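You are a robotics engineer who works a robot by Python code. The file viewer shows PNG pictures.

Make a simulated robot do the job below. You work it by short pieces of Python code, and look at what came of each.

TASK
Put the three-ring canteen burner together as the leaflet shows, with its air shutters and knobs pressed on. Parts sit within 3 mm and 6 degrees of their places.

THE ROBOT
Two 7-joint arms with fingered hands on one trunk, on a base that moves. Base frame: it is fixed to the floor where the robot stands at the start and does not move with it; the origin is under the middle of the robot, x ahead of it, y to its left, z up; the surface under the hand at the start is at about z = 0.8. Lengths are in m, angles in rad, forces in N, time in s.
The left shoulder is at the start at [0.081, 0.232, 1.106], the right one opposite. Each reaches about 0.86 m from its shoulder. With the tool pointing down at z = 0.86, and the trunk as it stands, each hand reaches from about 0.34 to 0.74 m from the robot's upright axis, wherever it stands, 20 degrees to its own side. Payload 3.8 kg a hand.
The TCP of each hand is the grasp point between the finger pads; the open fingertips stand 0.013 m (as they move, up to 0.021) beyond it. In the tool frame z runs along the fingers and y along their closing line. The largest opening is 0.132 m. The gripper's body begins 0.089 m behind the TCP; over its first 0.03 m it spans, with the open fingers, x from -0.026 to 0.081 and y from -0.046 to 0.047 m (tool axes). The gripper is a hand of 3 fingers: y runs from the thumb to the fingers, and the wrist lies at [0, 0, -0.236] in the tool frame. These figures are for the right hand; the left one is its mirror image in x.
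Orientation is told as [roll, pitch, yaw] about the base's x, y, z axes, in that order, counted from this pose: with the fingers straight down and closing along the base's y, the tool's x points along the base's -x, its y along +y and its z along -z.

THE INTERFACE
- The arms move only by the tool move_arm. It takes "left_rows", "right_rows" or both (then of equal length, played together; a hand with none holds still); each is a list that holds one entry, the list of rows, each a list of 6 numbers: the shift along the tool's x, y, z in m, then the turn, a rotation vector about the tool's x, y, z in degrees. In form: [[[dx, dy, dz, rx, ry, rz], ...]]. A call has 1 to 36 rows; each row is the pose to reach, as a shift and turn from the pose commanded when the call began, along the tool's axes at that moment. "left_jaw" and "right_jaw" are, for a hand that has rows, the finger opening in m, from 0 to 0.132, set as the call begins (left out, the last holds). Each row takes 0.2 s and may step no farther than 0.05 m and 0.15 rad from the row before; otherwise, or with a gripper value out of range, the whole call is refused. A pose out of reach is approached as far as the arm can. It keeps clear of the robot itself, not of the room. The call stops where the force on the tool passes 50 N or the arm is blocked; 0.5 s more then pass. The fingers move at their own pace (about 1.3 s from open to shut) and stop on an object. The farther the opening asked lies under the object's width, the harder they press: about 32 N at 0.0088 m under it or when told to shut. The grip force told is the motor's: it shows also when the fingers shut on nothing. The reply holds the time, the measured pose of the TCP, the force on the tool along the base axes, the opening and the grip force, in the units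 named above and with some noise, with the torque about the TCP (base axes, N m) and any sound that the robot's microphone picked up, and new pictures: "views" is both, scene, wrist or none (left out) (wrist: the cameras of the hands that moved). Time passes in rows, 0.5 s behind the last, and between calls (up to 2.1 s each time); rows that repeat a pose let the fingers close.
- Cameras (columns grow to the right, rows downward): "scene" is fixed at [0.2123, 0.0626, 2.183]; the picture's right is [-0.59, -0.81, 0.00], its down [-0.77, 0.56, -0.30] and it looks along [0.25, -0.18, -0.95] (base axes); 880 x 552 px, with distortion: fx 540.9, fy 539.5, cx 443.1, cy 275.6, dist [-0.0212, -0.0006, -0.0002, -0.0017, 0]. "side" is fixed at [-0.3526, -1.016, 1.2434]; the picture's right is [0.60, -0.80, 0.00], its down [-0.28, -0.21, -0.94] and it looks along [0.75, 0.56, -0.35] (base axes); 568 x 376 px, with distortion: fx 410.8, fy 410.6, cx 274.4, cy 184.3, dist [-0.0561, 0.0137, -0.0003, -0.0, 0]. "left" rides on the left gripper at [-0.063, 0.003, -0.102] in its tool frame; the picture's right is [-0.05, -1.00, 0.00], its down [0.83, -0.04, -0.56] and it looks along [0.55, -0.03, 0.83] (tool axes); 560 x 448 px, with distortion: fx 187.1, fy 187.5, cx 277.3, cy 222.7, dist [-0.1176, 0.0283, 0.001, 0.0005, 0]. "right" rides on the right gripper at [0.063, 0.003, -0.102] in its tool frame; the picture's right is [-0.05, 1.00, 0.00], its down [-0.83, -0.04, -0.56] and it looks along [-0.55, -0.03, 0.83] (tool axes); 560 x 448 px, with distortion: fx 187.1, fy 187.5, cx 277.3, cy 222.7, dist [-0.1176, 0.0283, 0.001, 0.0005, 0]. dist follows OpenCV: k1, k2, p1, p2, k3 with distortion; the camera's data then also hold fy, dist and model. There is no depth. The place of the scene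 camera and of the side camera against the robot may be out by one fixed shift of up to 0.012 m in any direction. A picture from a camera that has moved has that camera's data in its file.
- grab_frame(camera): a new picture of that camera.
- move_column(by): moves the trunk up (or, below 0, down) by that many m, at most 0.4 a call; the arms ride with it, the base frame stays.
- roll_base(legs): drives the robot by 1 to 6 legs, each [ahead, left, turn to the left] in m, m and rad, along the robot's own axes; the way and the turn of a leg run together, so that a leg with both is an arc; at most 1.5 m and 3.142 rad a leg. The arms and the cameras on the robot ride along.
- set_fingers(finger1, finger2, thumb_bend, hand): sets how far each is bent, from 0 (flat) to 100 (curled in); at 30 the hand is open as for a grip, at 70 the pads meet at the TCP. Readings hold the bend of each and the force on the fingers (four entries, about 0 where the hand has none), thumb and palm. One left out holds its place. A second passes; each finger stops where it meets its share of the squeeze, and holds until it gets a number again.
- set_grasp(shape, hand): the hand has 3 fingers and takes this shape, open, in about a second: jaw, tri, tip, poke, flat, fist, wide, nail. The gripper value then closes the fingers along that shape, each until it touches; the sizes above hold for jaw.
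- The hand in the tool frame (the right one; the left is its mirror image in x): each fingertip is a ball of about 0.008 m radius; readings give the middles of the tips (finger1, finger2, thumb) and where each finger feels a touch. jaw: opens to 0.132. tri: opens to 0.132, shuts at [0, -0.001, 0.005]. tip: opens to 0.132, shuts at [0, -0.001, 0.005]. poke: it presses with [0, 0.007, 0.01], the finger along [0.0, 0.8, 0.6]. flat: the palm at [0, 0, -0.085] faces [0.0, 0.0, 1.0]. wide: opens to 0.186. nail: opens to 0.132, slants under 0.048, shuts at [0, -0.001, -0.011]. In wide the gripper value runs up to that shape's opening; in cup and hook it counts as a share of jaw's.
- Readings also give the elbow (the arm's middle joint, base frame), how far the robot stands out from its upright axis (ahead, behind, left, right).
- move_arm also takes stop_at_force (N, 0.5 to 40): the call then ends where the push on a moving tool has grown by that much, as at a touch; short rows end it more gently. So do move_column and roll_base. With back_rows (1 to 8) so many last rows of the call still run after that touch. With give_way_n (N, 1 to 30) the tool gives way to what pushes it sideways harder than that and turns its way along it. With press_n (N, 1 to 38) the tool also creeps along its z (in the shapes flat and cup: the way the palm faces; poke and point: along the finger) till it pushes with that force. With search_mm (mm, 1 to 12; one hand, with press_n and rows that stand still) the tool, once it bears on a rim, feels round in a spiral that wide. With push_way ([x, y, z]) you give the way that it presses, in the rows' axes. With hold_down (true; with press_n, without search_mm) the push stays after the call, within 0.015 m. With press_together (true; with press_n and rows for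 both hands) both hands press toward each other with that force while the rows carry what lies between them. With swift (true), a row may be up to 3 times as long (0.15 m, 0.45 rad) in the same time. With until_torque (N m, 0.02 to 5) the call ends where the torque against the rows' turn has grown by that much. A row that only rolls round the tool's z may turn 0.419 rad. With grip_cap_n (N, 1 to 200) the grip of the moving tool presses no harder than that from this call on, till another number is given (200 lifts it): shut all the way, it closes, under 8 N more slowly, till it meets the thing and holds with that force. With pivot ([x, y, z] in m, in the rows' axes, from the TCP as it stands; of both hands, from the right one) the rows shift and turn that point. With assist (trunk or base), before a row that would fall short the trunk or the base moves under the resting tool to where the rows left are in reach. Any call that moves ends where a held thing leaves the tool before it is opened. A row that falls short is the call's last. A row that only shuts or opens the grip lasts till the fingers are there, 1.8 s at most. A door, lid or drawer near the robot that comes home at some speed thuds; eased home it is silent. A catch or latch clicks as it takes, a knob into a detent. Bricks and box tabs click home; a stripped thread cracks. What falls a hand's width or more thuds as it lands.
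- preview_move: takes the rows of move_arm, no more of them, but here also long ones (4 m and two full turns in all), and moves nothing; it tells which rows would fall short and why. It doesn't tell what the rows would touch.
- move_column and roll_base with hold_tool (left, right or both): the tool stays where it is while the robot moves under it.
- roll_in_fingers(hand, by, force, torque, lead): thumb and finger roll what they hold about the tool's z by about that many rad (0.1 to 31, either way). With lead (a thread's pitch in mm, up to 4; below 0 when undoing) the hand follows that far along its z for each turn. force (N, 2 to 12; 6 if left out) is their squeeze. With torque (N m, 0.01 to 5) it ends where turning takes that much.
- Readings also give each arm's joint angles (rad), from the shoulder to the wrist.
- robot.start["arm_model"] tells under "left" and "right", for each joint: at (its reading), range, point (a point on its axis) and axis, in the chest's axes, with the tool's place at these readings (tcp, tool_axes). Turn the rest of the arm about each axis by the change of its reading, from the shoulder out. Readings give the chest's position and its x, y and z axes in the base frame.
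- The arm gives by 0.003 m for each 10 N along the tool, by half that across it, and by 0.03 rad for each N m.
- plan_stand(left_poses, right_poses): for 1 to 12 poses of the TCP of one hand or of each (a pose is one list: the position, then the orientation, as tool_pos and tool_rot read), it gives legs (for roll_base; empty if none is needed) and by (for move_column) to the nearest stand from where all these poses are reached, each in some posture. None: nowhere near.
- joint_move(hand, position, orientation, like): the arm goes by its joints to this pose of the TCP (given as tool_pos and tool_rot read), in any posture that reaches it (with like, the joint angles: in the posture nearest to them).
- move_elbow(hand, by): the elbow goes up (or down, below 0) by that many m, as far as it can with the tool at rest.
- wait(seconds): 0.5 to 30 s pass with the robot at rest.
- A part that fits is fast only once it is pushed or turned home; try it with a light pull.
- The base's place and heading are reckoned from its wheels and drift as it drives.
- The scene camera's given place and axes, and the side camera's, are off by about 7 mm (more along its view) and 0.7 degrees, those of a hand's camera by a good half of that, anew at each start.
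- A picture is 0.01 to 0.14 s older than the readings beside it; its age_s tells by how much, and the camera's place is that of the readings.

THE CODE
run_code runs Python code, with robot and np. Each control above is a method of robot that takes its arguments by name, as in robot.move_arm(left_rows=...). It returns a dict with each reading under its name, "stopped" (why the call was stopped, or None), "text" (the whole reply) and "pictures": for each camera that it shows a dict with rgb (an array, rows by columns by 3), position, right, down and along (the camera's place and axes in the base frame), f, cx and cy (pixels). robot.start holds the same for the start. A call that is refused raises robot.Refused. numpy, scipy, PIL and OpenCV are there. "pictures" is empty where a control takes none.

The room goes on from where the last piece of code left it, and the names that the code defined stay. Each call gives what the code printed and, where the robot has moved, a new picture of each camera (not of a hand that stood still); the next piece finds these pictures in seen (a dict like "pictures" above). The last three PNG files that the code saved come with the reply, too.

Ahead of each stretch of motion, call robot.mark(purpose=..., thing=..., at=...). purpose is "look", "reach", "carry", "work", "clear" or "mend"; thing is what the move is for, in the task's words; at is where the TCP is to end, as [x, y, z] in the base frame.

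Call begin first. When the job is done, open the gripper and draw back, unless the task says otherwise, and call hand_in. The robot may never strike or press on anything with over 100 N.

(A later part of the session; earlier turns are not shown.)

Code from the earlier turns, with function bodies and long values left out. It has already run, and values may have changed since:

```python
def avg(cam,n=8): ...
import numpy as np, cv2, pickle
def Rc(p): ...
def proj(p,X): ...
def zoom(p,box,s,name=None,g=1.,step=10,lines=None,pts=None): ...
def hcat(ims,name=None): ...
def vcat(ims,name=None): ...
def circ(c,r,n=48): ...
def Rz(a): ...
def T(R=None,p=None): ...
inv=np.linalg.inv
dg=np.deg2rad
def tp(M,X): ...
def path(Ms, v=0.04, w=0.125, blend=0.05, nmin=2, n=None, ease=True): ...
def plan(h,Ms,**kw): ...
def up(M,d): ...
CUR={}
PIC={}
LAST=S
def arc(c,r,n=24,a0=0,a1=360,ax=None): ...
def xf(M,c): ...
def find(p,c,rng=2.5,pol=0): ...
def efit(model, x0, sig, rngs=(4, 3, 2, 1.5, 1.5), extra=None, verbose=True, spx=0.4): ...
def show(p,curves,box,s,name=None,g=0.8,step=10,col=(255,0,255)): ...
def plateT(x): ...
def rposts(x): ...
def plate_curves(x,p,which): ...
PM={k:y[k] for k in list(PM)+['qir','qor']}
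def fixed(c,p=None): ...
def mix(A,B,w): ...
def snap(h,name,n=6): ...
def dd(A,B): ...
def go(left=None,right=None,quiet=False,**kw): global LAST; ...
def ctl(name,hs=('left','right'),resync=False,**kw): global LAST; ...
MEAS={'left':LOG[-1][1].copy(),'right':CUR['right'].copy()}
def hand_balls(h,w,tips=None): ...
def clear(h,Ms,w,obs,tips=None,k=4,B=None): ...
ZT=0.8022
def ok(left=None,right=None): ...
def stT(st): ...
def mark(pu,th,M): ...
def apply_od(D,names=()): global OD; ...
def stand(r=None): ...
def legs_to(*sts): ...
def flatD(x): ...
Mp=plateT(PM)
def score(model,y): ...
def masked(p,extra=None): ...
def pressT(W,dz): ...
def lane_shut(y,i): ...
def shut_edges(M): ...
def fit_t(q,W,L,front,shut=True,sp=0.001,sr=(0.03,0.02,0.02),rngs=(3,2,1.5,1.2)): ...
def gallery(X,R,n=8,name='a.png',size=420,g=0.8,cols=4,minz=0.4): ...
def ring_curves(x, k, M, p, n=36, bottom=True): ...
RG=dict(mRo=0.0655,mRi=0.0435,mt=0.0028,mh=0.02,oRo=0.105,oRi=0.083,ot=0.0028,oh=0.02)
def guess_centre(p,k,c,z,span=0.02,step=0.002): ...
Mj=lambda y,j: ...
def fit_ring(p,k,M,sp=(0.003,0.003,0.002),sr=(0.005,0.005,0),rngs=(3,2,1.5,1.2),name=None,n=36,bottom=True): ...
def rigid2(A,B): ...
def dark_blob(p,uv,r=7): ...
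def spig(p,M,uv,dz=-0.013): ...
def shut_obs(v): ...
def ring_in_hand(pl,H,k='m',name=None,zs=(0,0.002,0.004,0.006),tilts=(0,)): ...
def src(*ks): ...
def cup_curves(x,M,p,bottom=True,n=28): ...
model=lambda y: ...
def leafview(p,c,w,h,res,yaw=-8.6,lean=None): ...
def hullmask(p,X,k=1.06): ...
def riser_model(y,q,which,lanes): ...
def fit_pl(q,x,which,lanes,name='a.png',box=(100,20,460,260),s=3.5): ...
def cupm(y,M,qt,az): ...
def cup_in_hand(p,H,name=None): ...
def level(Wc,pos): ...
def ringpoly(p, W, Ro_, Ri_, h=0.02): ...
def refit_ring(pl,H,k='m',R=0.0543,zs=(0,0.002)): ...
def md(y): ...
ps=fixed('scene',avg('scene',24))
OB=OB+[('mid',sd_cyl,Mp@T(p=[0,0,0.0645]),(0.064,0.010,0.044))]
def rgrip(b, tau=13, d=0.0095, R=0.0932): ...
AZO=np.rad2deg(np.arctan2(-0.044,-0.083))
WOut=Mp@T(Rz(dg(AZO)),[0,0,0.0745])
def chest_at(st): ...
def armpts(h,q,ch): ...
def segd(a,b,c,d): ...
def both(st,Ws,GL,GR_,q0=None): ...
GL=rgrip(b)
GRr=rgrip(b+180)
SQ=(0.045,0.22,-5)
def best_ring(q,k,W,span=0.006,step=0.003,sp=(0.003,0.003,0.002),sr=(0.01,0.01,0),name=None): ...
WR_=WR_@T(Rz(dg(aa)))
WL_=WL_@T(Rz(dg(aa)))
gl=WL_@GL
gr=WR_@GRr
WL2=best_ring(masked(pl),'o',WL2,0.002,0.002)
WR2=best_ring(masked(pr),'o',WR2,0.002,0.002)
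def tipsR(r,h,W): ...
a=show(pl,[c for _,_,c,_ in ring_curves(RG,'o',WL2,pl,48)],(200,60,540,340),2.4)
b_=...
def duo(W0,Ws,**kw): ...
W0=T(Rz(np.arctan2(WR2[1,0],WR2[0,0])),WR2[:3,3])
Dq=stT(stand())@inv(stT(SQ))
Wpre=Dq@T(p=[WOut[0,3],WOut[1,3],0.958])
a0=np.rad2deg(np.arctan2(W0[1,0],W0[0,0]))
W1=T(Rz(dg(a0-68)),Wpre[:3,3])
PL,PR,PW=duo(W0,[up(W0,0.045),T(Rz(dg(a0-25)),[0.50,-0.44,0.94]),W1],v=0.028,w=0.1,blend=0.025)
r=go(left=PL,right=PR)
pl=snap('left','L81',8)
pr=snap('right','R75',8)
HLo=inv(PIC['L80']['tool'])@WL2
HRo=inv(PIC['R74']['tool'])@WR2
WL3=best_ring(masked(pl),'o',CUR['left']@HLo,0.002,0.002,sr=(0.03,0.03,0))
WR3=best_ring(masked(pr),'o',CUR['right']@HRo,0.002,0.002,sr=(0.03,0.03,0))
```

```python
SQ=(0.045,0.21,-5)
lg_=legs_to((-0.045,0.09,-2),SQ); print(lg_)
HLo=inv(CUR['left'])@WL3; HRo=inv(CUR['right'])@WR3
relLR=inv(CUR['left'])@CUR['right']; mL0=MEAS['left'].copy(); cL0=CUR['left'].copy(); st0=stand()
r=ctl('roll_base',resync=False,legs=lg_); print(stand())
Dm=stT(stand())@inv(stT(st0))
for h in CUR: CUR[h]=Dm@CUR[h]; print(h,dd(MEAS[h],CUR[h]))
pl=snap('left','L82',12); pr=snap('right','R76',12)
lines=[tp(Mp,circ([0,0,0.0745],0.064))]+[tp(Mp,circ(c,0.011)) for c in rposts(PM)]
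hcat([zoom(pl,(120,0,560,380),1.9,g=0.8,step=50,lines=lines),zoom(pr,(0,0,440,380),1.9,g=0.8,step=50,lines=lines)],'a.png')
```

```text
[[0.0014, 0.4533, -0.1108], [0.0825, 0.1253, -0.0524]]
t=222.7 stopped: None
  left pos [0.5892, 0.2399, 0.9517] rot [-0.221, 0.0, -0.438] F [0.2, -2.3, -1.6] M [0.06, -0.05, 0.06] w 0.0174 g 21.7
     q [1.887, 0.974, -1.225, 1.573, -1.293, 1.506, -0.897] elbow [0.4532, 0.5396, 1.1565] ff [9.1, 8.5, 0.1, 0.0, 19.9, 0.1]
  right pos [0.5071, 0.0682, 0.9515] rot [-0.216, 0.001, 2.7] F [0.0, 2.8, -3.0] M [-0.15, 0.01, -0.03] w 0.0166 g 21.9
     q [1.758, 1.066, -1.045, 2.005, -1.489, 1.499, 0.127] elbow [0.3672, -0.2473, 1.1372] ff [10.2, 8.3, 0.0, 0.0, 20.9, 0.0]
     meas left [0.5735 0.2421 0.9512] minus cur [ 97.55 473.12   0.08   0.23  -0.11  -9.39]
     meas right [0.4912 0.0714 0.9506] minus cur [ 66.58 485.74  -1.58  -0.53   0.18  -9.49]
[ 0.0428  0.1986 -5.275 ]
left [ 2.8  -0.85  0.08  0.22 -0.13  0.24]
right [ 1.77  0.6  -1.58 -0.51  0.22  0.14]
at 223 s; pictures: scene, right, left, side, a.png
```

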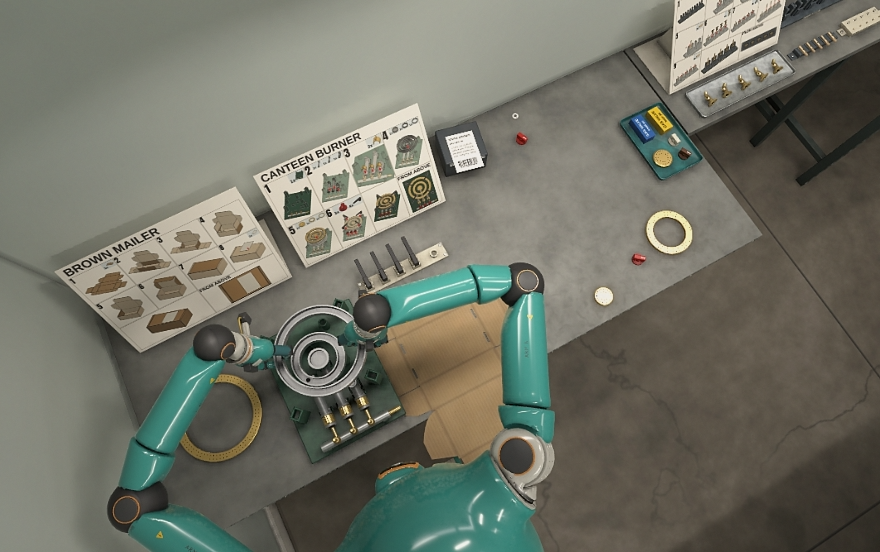

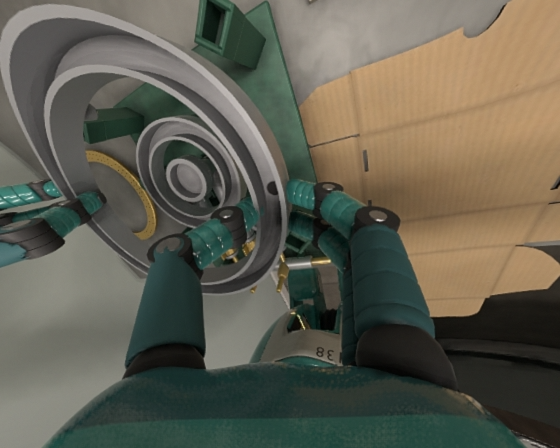

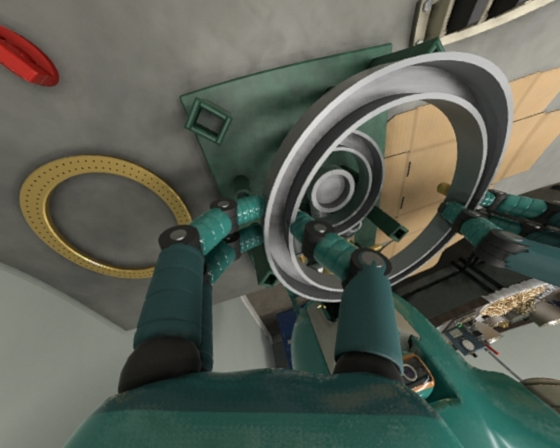

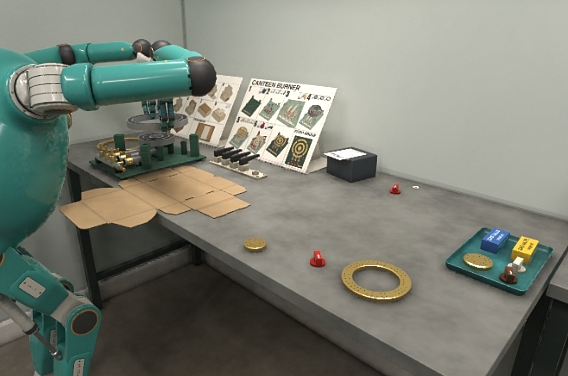

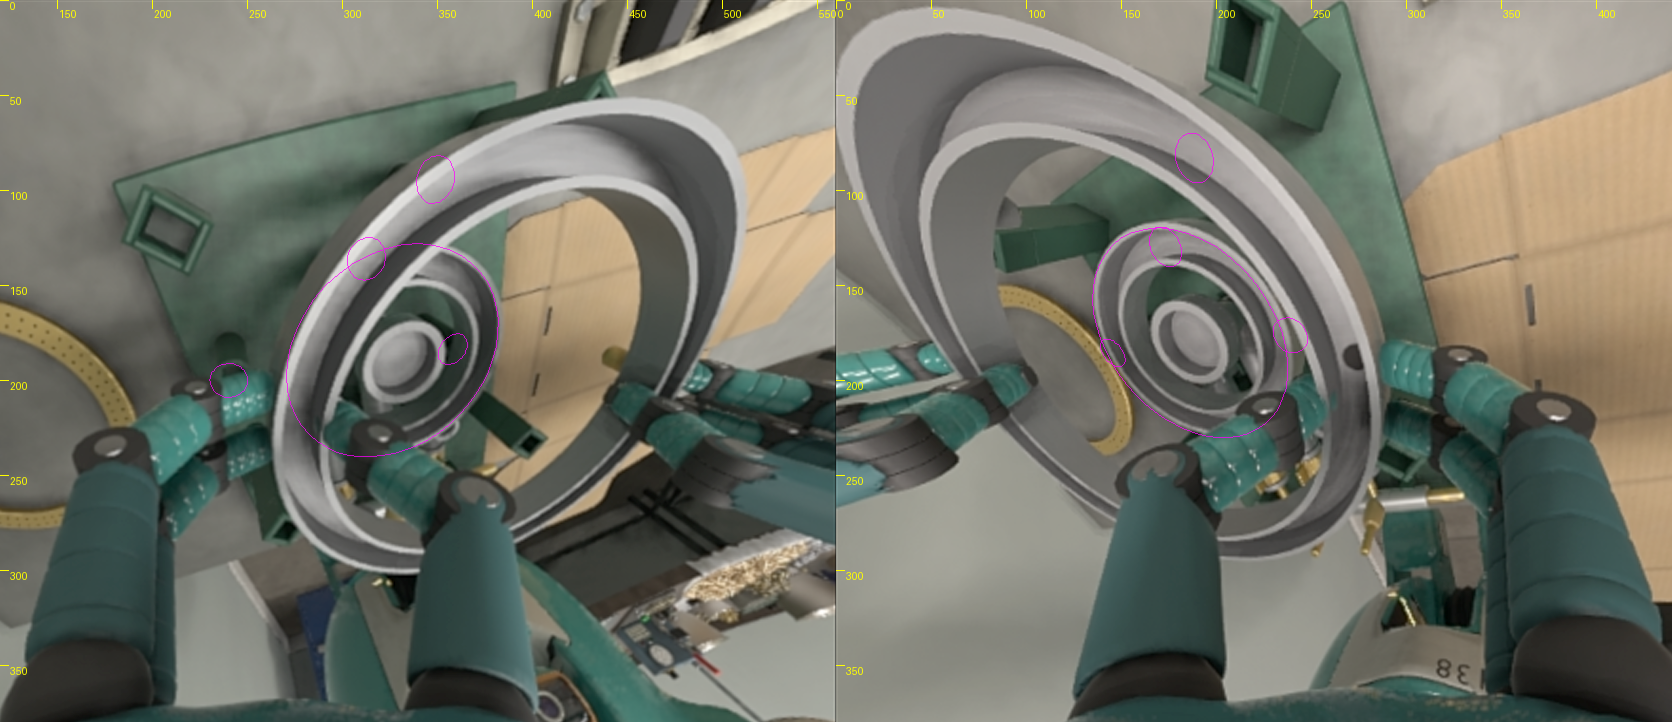

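```python
import io,contextlib
def quiet(f,*a,**k):
    with contextlib.redirect_stdout(io.StringIO()): return f(*a,**k)
def asm_curves(y,q,which):
    M=plateT(y); o=plate_curves(y,q,which+['nob'])
    if 'mid' in which: o+=ring_curves(RG,'m',M@T(p=[y.get('mu',0),y.get('mv',0),0.0745]),q,28,False)
    if 'out' in which: o+=ring_curves(RG,'o',M@T(p=[y.get('ou',0),y.get('ov',0),0.0745]),q,40,False)
    if 'cup' in which: o+=[('c',q,xf(M@T(p=[0,0,0.0745]),c),pol) for c,pol in ((arc([0,0,0],0.025,18),0),(arc([0,0,0],0.0199,18),1))]
    return o
def find_asm(q,which,base=None,span=0.004,step=0.002,zs=(0,),name=None,box=None,s=2.5,top=3):
    b=dict(base or PM); b.setdefault('prx',0); b.setdefault('pry',0); b.update(mu=0.,mv=0.,ou=0.,ov=0.); model=lambda y:asm_curves(y,q,which); c=[]
    def sc(y):
        s=0
        for nm,pp,cu,pol in model(y):
            f=find(pp,cu,2.5,pol); e=((proj(pp,cu[0])-f[0])*f[1]).sum(1); s+=(f[2]*np.exp(-0.5*(e/1.2)**2)).sum()
        return s
    for dx in np.arange(-span,span+1e-6,step):
        for dy in np.arange(-span,span+1e-6,step):
            for dz in zs:
                y=dict(b); y['px']+=dx; y['py']+=dy; y['pz']+=dz; c.append((sc(y),y))
    c.sort(key=lambda t:-t[0]); out=[]
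    sig=dict(px=0.003,py=0.003,pz=0.002,pa=0.012,prx=0.004,pry=0.004)
    if 'mid' in which: sig.update(mu=0.0004,mv=0.0004)
    if 'out' in which: sig.update(ou=0.0004,ov=0.0004)
    for s_,y in c[:top]:
        z=efit(model,y,sig,rngs=(4,3,2,1.5,1.2),verbose=False); out.append((score(model,z),z))
    out.sort(key=lambda t:-t[0]); print([(round(s_),dd(plateT(z),Mp).tolist()) for s_,z in out]); y=out[0][1]
    im=show(q,[c for _,_,c,_ in model(y)],box or (0,0,560,380),s,name)
    return y,im
def othermask(p,h2):
    B=hand_balls(h2,LAST[h2+'_width'],LAST[h2+'_fingertips']); X=tp(CUR[h2],B[:,:3]); m=np.zeros(p['rgb'].shape[:2],np.uint8)
    for x,rr_ in zip(X,B[:,3]):
        d=x-p['position']; z=d@Rc(p)[2]
        if z<0.25*np.linalg.norm(d): continue
        e1=np.cross(d,[0.1,0.2,1]); e1/=np.linalg.norm(e1); e2=np.cross(d,e1); e2/=np.linalg.norm(e2)
        P=arc(x,rr_+0.003,12,ax=(e1,e2))[0]
        if (((P-p['position'])@Rc(p)[2])/np.linalg.norm(P-p['position'],axis=1)).min()<0.3: continue
        cv2.fillConvexPoly(m,np.int32(cv2.convexHull(np.float32(proj(p,P)))[:,0]),1)
    return m>0
def duo_look(pl,pr,HLo,HRo,which,base=None,span=0.004):
    out={}
    for h,p,H,h2 in (('left',pl,HLo,'right'),('right',pr,HRo,'left')):
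        q=masked(p); q['mask']=q['mask']|othermask(p,h2)
        W=quiet(best_ring,q,'o',CUR[h]@H,0.001,0.001,sr=(0.03,0.03,0)); q['mask']=q['mask']|ringpoly(p,W,0.104,0.084)
        y,im=find_asm(q,which,base=base[h] if base else None,span=span,s=1.6); out[h]=(W,y,im)
    hcat([out['left'][2],out['right'][2]],'a.png'); return out
o=duo_look(pl,pr,HLo,HRo,['q1','q2','q3','q4','r2','r4','mid','cup'])
psn=fixed('scene',avg('scene',8)); hcat([zoom(ps,(360,260,560,490),3),zoom(psn,(360,260,560,490),3)],'b.png')
```

```text
[(138, [-1.06, -3.55, -0.55, -0.03, 0.08, -1.08]), (138, [-1.07, -3.55, -0.53, -0.02, 0.08, -1.08]), (137, [-1.06, -3.56, -0.57, -0.03, 0.08, -1.08])]
[(157, [1.05, -3.61, 0.54, 0.22, -0.15, -0.67]), (156, [1.06, -3.59, 0.53, 0.22, -0.15, -0.66]), (156, [1.06, -3.61, 0.54, 0.21, -0.15, -0.66])]
at 223 s; pictures: a.png, b.png
```

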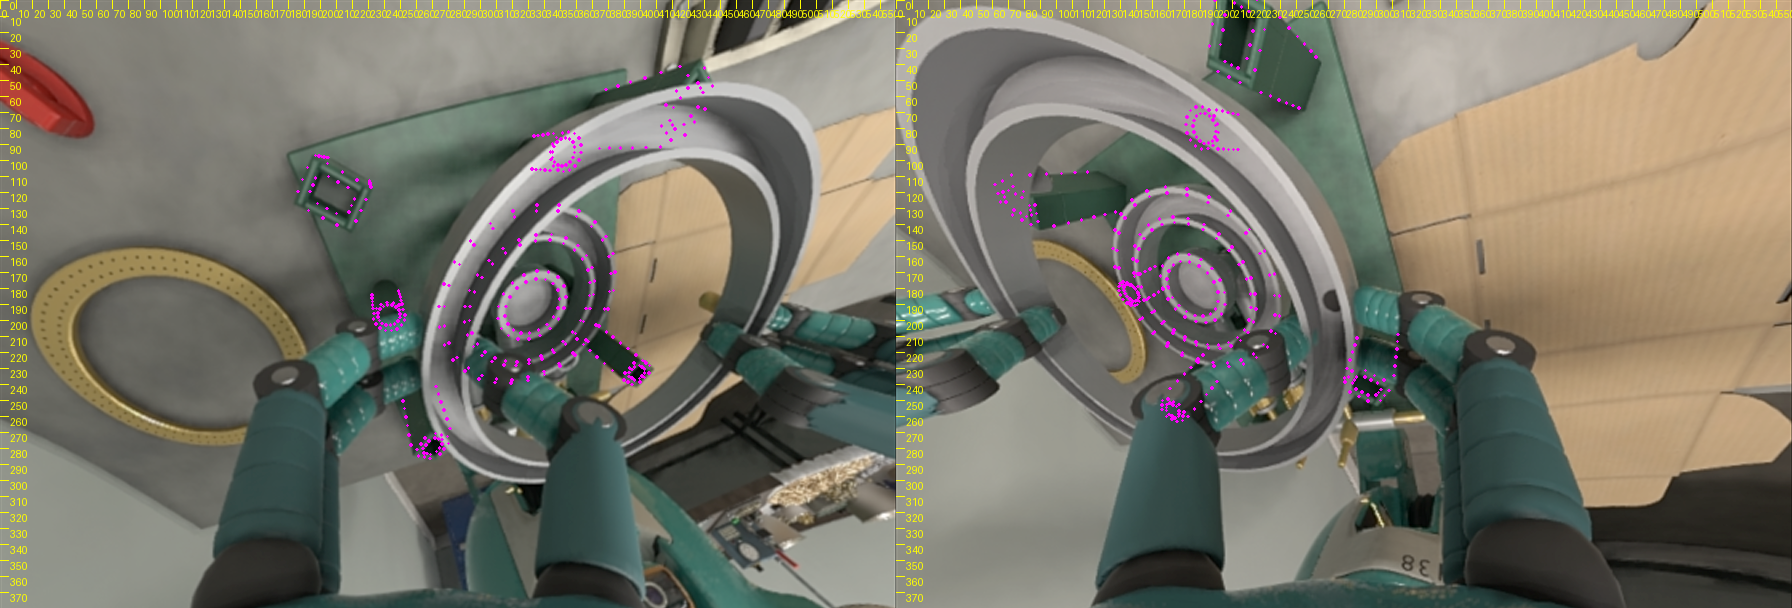

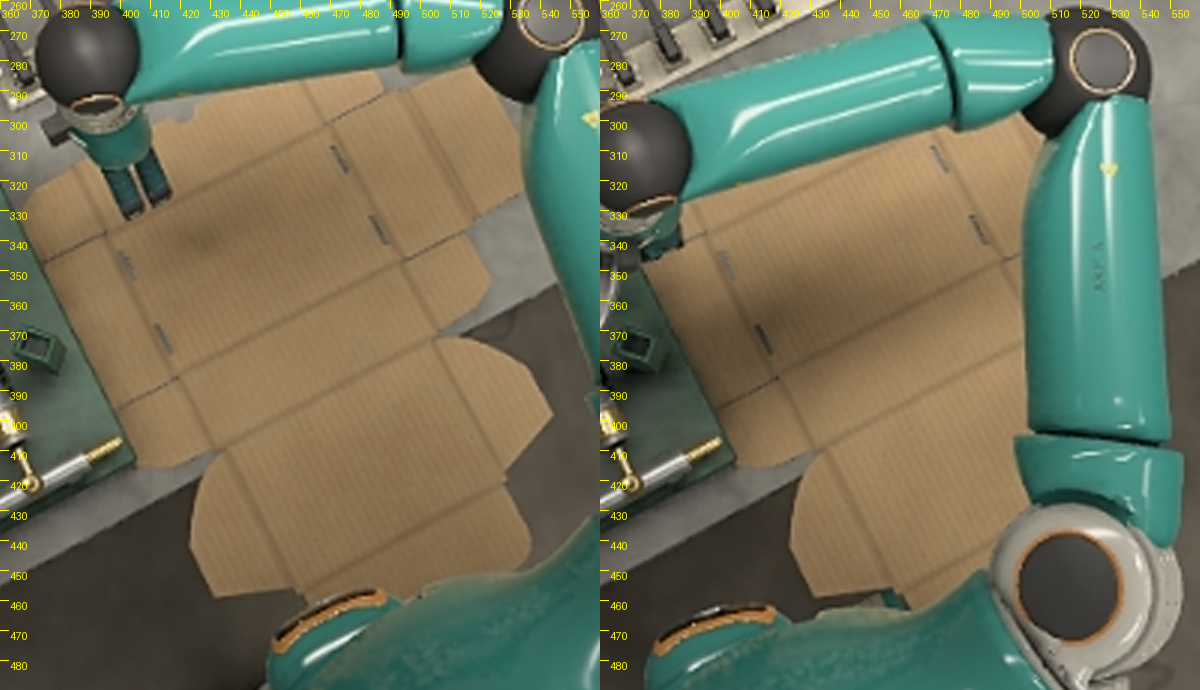

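```python
ym=dict(o['left'][1]); 
for k in ('px','py','pa'): ym[k]=0.5*(o['left'][1][k]+o['right'][1][k])
ym.update(prx=0,pry=0,pz=PM['pz'])
HLo=inv(CUR['left'])@o['left'][0]; HRo=inv(CUR['right'])@o['right'][0]
apply_od(flatD(ym),['L82','R76']); print(stand())
Wl=CUR['left']@HLo; Wr=CUR['right']@HRo; print(dd(Wl,Wr))
W0=mix(Wl,Wr,0.5); print(dd(W0,WOut))
Wm=mix(W0,up(WOut,0.06),0.75); Wm[2,3]=0.955
PL,PR,PW=duo(W0,[Wm,up(WOut,0.045),up(WOut,0.024)],v=0.022,w=0.1,blend=0.015); print(len(PL))
print(clear('left',PL,0.017,OB),clear('right',PR,0.017,OB))
ok(PL,PR)
mark('carry','outer ring body',WOut@GL)
r=go(left=PL,right=PR)
pl=snap('left','L83',12); pr=snap('right','R77',12)
wq=['q1','q2','q3','q4','r2','r4','mid','cup']
o=duo_look(pl,pr,HLo,HRo,wq)
for h in o: print(h,'ring-goal',dd(o[h][0],plateT(o[h][1])@T(Rz(dg(AZO)),[0,0,0.0745])))
```

```text
OD [-14.61   1.49   0.     0.     0.     0.53]
[ 0.0425  0.1947 -4.3986]
[-1.01  1.44 -0.98 -0.49  0.43  0.  ]
[ -2.21 -19.5   67.33  -0.16  -0.1   53.17]
13
[('mid', 12.2), ('q2', 19.0), ('r3', 39.8), ('cup', 45.5)] [('mid', 13.0), ('q3', 18.8), ('shortris', 29.2), ('tab', 39.0)]
every row is in reach
t=225.6 stopped: None
  left pos [0.6449, 0.1911, 0.9085] rot [-0.219, 0.007, -1.369] F [-4.5, -2.3, -2.2] M [0.03, -0.1, 0.04] w 0.0173 g 22.2
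     q [1.93, 0.546, -1.267, 0.901, -1.377, 1.717, -2.066] elbow [0.4777, 0.4033, 1.1298] ff [8.7, 8.0, 0.0, 0.0, 21.0, 0.1]
  right pos [0.458, 0.1527, 0.9083] rot [-0.216, 0.006, 1.774] F [4.3, 1.3, -1.2] M [-0.02, 0.15, 0.01] w 0.0167 g 21.8
     q [1.864, 0.747, -1.222, 2.138, -1.744, 1.595, 1.501] elbow [0.419, -0.1535, 1.1281] ff [9.2, 8.1, 0.1, 0.0, 21.6, 0.0]
  > left joints allow a turn about the tool's z of: [0.873, -5.061]
  > right joints allow a turn about the tool's z of: [1.571, -4.538]
     meas [0.6287 0.1991 0.9091] minus goal [ 3.35 -1.28  1.27  0.28 -0.29  0.11] 
     meas [0.442  0.1591 0.9081] minus goal [ 2.57 -0.22 -0.76 -0.47  0.49  0.1 ] 
[(140, [-1.09, -0.01, -1.39, -0.08, 0.27, -0.06]), (140, [-1.11, -0.01, -1.4, -0.08, 0.27, -0.05]), (139, [-1.11, 0.0, -1.4, -0.07, 0.27, -0.05])]
[(134, [0.25, 0.38, 0.86, 0.24, -0.21, 0.08]), (134, [0.21, 0.34, 0.85, 0.25, -0.2, 0.06]), (133, [0.24, 0.36, 0.86, 0.23, -0.2, 0.08])]
left ring-goal [ 0.78 -0.11 24.54 -0.51 -0.31  0.06]
right ring-goal [-0.17 -0.28 24.11 -0.23 -0.31 -0.08]
at 226 s; pictures: scene, right, left, side, a.png
```

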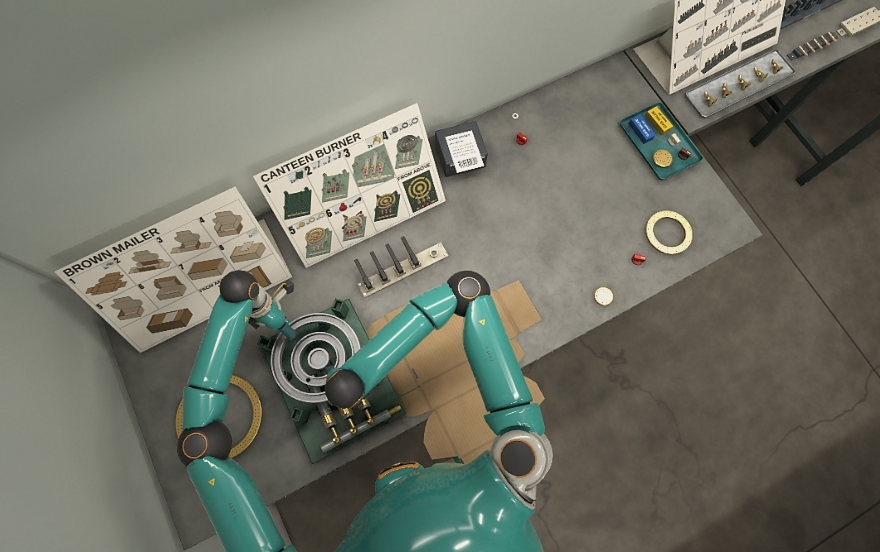

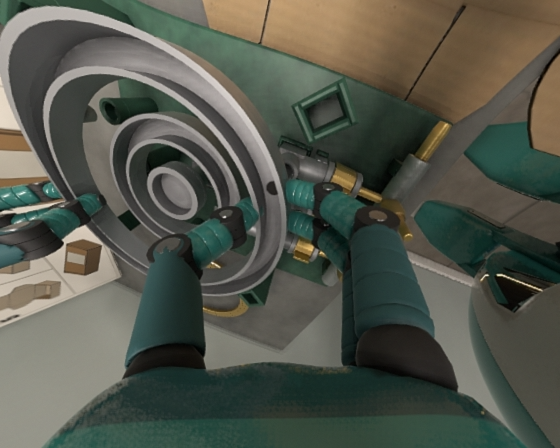

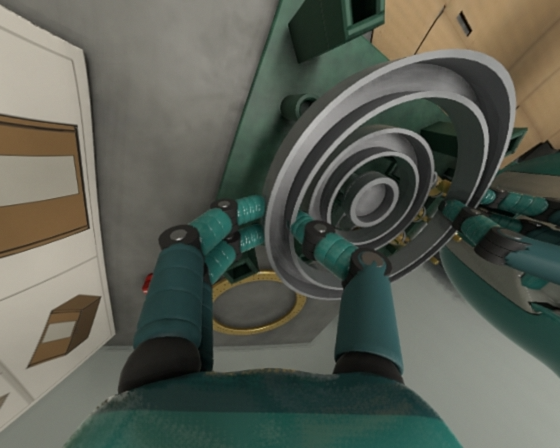

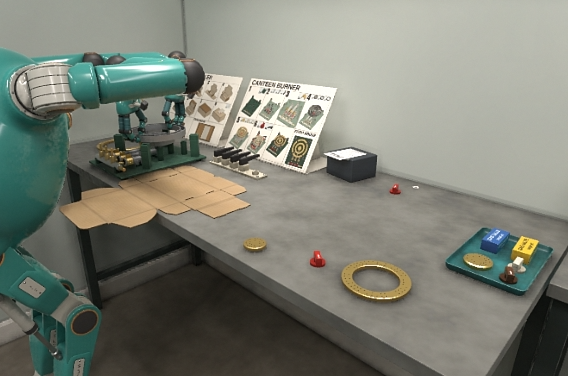

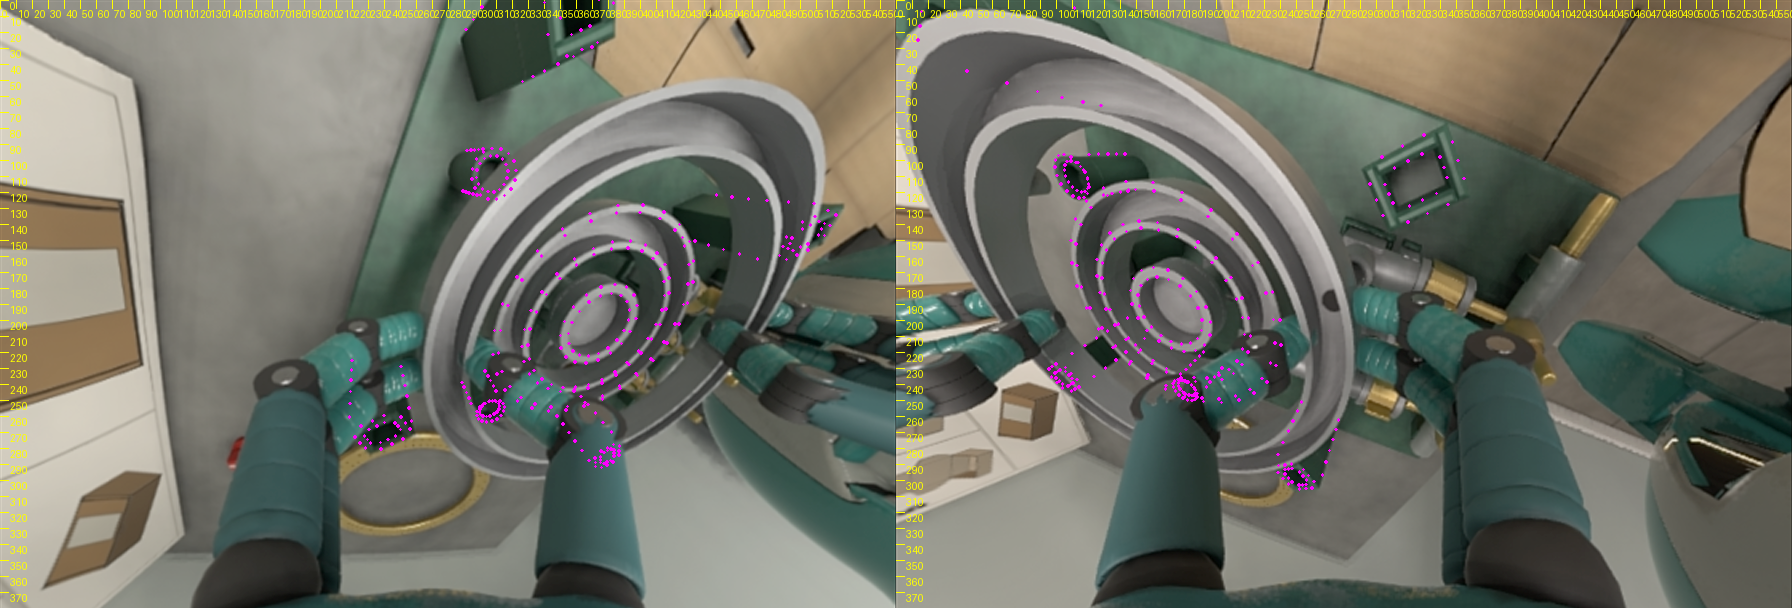

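```python
W=o['right'][0]; Mx=plateT(o['right'][1])
pa=[np.rad2deg(np.arctan2(c[1],c[0]))-AZO for c in rposts(PM)]; print(pa,[np.hypot(*c[:2]) for c in rposts(PM)])
def pinsl(W): return [tp(W,circ([0.094*np.cos(dg(a)),0.094*np.sin(dg(a)),-0.0345],0.0055,16)) for a in (0,125,-125)]
a=zoom(pr,(75,90,135,140),11,g=0.7,lines=pinsl(W)+[tp(Mx,circ(rposts(PM)[1],0.007))])
b_=zoom(pr,(255,150,315,200),11,g=0.7,lines=[tp(W,circ([0.094,0,-0.015],0.0045,16)),tp(Mx,circ([-0.083,-0.044,0.0467],0.007))])
W2=o['left'][0]; c_=zoom(pl,(420,165,470,215),11,g=0.7,lines=pinsl(W2))
hcat([a,b_,c_],'a.png')
```

```text
[np.float64(42.44178377689947), np.float64(124.88481979882893), np.float64(152.40160915867702), np.float64(235.0373373651676)] [np.float64(0.054664755380730325), np.float64(0.09442422781028154), np.float64(0.054402853004296134), np.float64(0.09416620815029259)]
at 226 s; pictures: a.png
```

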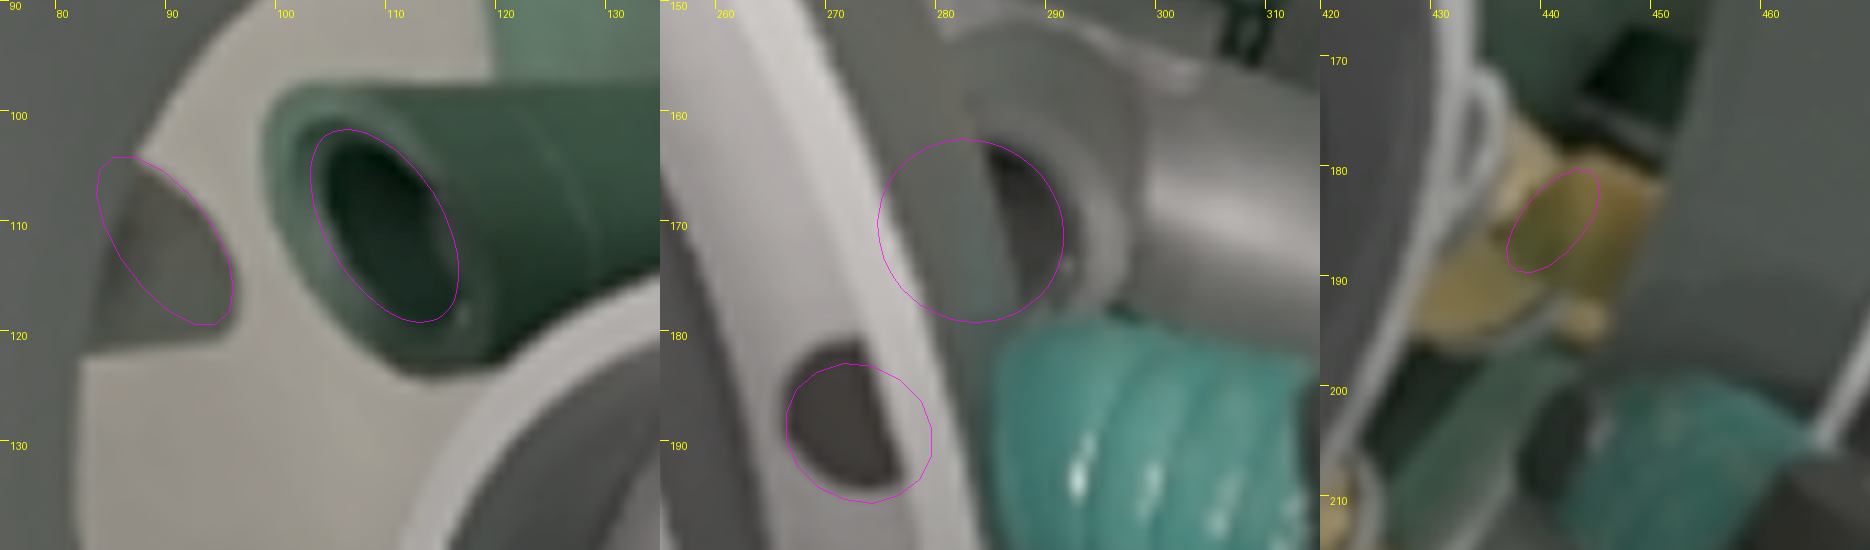

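```python
HLo=inv(CUR['left'])@o['left'][0]@T(Rz(dg(0.65))); HRo=inv(CUR['right'])@o['right'][0]@T(Rz(dg(0.65)))
Wc=mix(CUR['left']@HLo,CUR['right']@HRo,0.5)
Wg=mix(plateT(o['left'][1]),plateT(o['right'][1]),0.5)@T(Rz(dg(AZO)),[0,0,0.0745]); print(dd(Wc,Wg))
gl=inv(Wc)@CUR['left']; gr=inv(Wc)@CUR['right']
Ws=[mix(Wc,up(Wg,0.015),0.5)]+[up(Wg,d) for d in (0.015,0.011,0.007,0.004,0.001,-0.001,-0.003)]
r=go(left=[W@gl for W in Ws],right=[W@gr for W in Ws],stop_at_force=6)
pl=snap('left','L84',12); pr=snap('right','R78',12)
o=duo_look(pl,pr,HLo,HRo,wq)
for h in o: print(h,'ring-goal',dd(o[h][0],plateT(o[h][1])@T(Rz(dg(AZO)),[0,0,0.0745]))); tipsR(r,h,o[h][0])
```

```text
[ 0.31 -0.19 24.32 -0.38 -0.31  0.64]
t=228.0 stopped: stopped in row 8 (left hand): the force on the tool changed by as much as was asked; the commanded pose now lies on the row's line, as far along as the tool got
  left pos [0.6451, 0.1916, 0.8851] rot [-0.218, 0.013, -1.378] F [-2.6, -0.6, 0.8] M [0.03, -0.1, 0.01] w 0.0173 g 21.9
     q [1.897, 0.531, -1.281, 0.894, -1.398, 1.684, -2.084] elbow [0.478, 0.4046, 1.1172] ff [10.0, 8.7, 0.1, 0.0, 20.4, 0.1]
  right pos [0.4573, 0.1541, 0.8852] rot [-0.214, 0.001, 1.759] F [0.9, 0.6, 0.2] M [0.0, 0.15, 0.0] w 0.0168 g 22.0
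     q [1.822, 0.728, -1.257, 2.135, -1.806, 1.571, 1.522] elbow [0.4187, -0.1549, 1.1142] ff [10.5, 9.2, 0.0, 0.0, 21.2, 0.0]
  > left joints allow a turn about the tool's z of: [0.873, -5.061]
  > right joints allow a turn about the tool's z of: [1.571, -4.538]
  > stopped in row 8 (left hand): the force on the tool changed by as much as was asked; the commanded pose now lies on the row's line, as far along as the tool got
     meas [0.6288 0.1996 0.8845] minus goal [ 3.56  0.04  4.36  0.26 -0.67  0.16] RESYNC
     meas [0.4415 0.161  0.8844] minus goal [ 2.65  0.42  2.54 -0.59  0.32 -0.05] RESYNC
[(97, [2.84, -0.25, -0.55, 0.12, -0.02, 0.16]), (97, [2.84, -0.23, -0.55, 0.13, -0.01, 0.15]), (96, [2.83, -0.23, -0.54, 0.12, -0.01, 0.16])]
[(118, [2.67, 0.12, -0.88, 0.24, 0.08, 0.26]), (117, [2.05, -0.38, -0.46, 0.15, 0.13, 0.22]), (117, [2.04, -0.37, -0.46, 0.16, 0.14, 0.22])]
left ring-goal [ 0.49  0.54  0.05 -0.11 -0.11  0.01]
left R [107.8 108.1  77.8] z [-12.1 -12.9  -5.1]
right ring-goal [-0.68  0.74  0.5  -0.43  0.08 -0.3 ]
right R [107.7 107.8  79.1] z [-13.4 -14.2  -6.4]
at 228 s; pictures: scene, right, left, side, a.png
```

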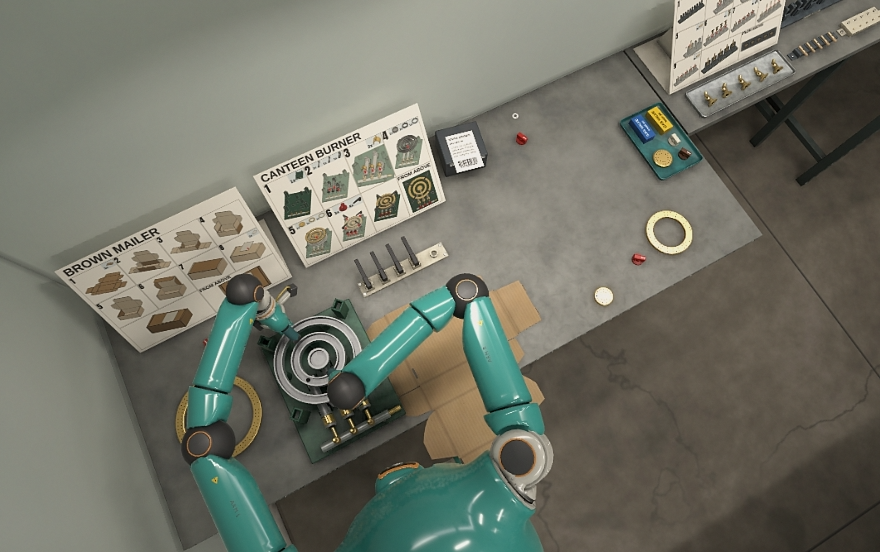

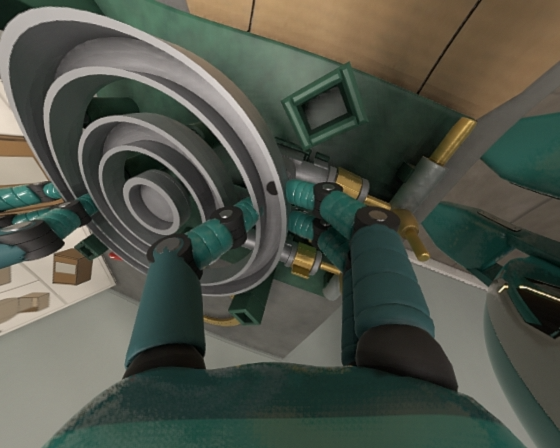

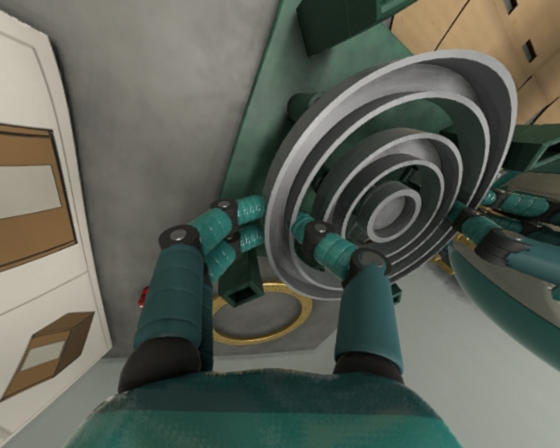

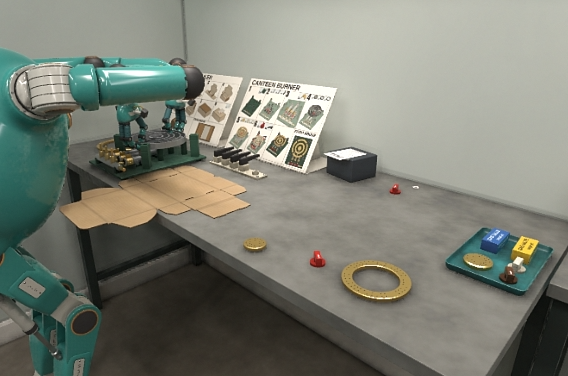

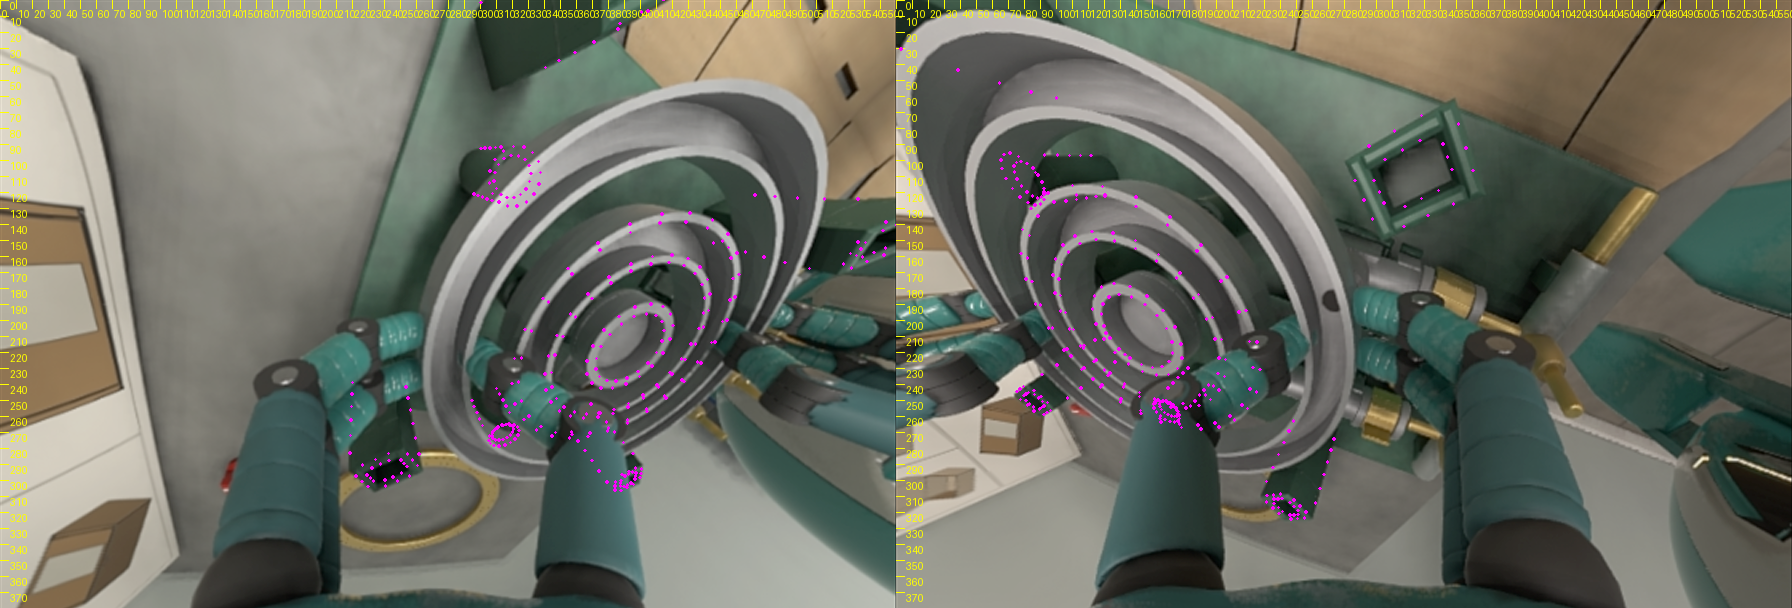

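```python
mark('clear','outer ring body',up(CUR['left'],0.06))
r=go(left=[up(CUR['left']@T(p=[0,0.0012,0]),0.0015)],right=[up(CUR['right']@T(p=[0,0.0012,0]),0.0015)],left_jaw=0.0255,right_jaw=0.0255,grip_cap_n=200)
pl=snap('left','L85',12); pr=snap('right','R79',12)
o=duo_look(pl,pr,inv(CUR['left'])@o['left'][0],inv(CUR['right'])@o['right'][0],wq,base={h:o[h][1] for h in o},span=0.002)
for h in o: print(h,'ring-goal',dd(o[h][0],plateT(o[h][1])@T(Rz(dg(AZO)),[0,0,0.0745]))); tipsR(r,h,o[h][0])
gallery(np.array([0.565,0.47,ZT+0.005]),0.11,8,'b.png')
sd=fixed('side',avg('side',24)); vcat([zoom(sd,(335,250,420,310),10),zoom(sd,(235,230,335,275),8.5)],'c.png')
```

```text
t=228.6 stopped: None
  left pos [0.6449, 0.1916, 0.885] rot [-0.222, 0.013, -1.379] F [-0.3, -0.9, -0.8] M [0.02, -0.01, 0.02] w 0.0207 g 0.0
     q [1.899, 0.527, -1.281, 0.881, -1.396, 1.688, -2.091] elbow [0.479, 0.4009, 1.1176] ff [0.1, 0.0, 0.0, 0.0, 1.4, 0.1]
  right pos [0.4553, 0.1554, 0.8849] rot [-0.216, 0.001, 1.759] F [1.0, 0.2, -0.1] M [0.02, 0.01, -0.02] w 0.0195 g 0.2
     q [1.822, 0.731, -1.255, 2.143, -1.806, 1.573, 1.527] elbow [0.4209, -0.1515, 1.1139] ff [0.0, 0.1, 0.0, 0.1, 1.6, 0.0]
  > left joints allow a turn about the tool's z of: [0.873, -5.061]
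  > right joints allow a turn about the tool's z of: [1.571, -4.538]
     meas [0.6287 0.1989 0.8854] minus goal [-1.25 -0.98 -0.33 -0.03  0.27 -0.01] 
     meas [0.4389 0.1612 0.8847] minus goal [-1.5   0.43 -0.95  0.05 -0.07 -0.02] 
[(98, [3.1, 0.09, 0.01, 0.23, -0.14, 0.1]), (97, [3.09, 0.09, 0.02, 0.24, -0.13, 0.1]), (97, [3.09, 0.1, 0.01, 0.23, -0.13, 0.09])]
[(122, [2.76, 0.41, -0.13, 0.28, 0.15, 0.23]), (120, [2.71, 0.36, -0.12, 0.25, 0.18, 0.22]), (120, [2.69, 0.36, -0.09, 0.23, 0.17, 0.21])]
left ring-goal [ 0.1   0.09  0.03 -0.13 -0.15  0.07]
left R [110.6 110.   76.1] z [-13.  -12.3  -5.4]
right ring-goal [-0.65  0.62  0.21 -0.49  0.07 -0.27]
right R [111.2 111.1  77. ] z [-13.2 -13.6  -5.5]
at 229 s; pictures: scene, left, side, a.png, b.png, c.png
```

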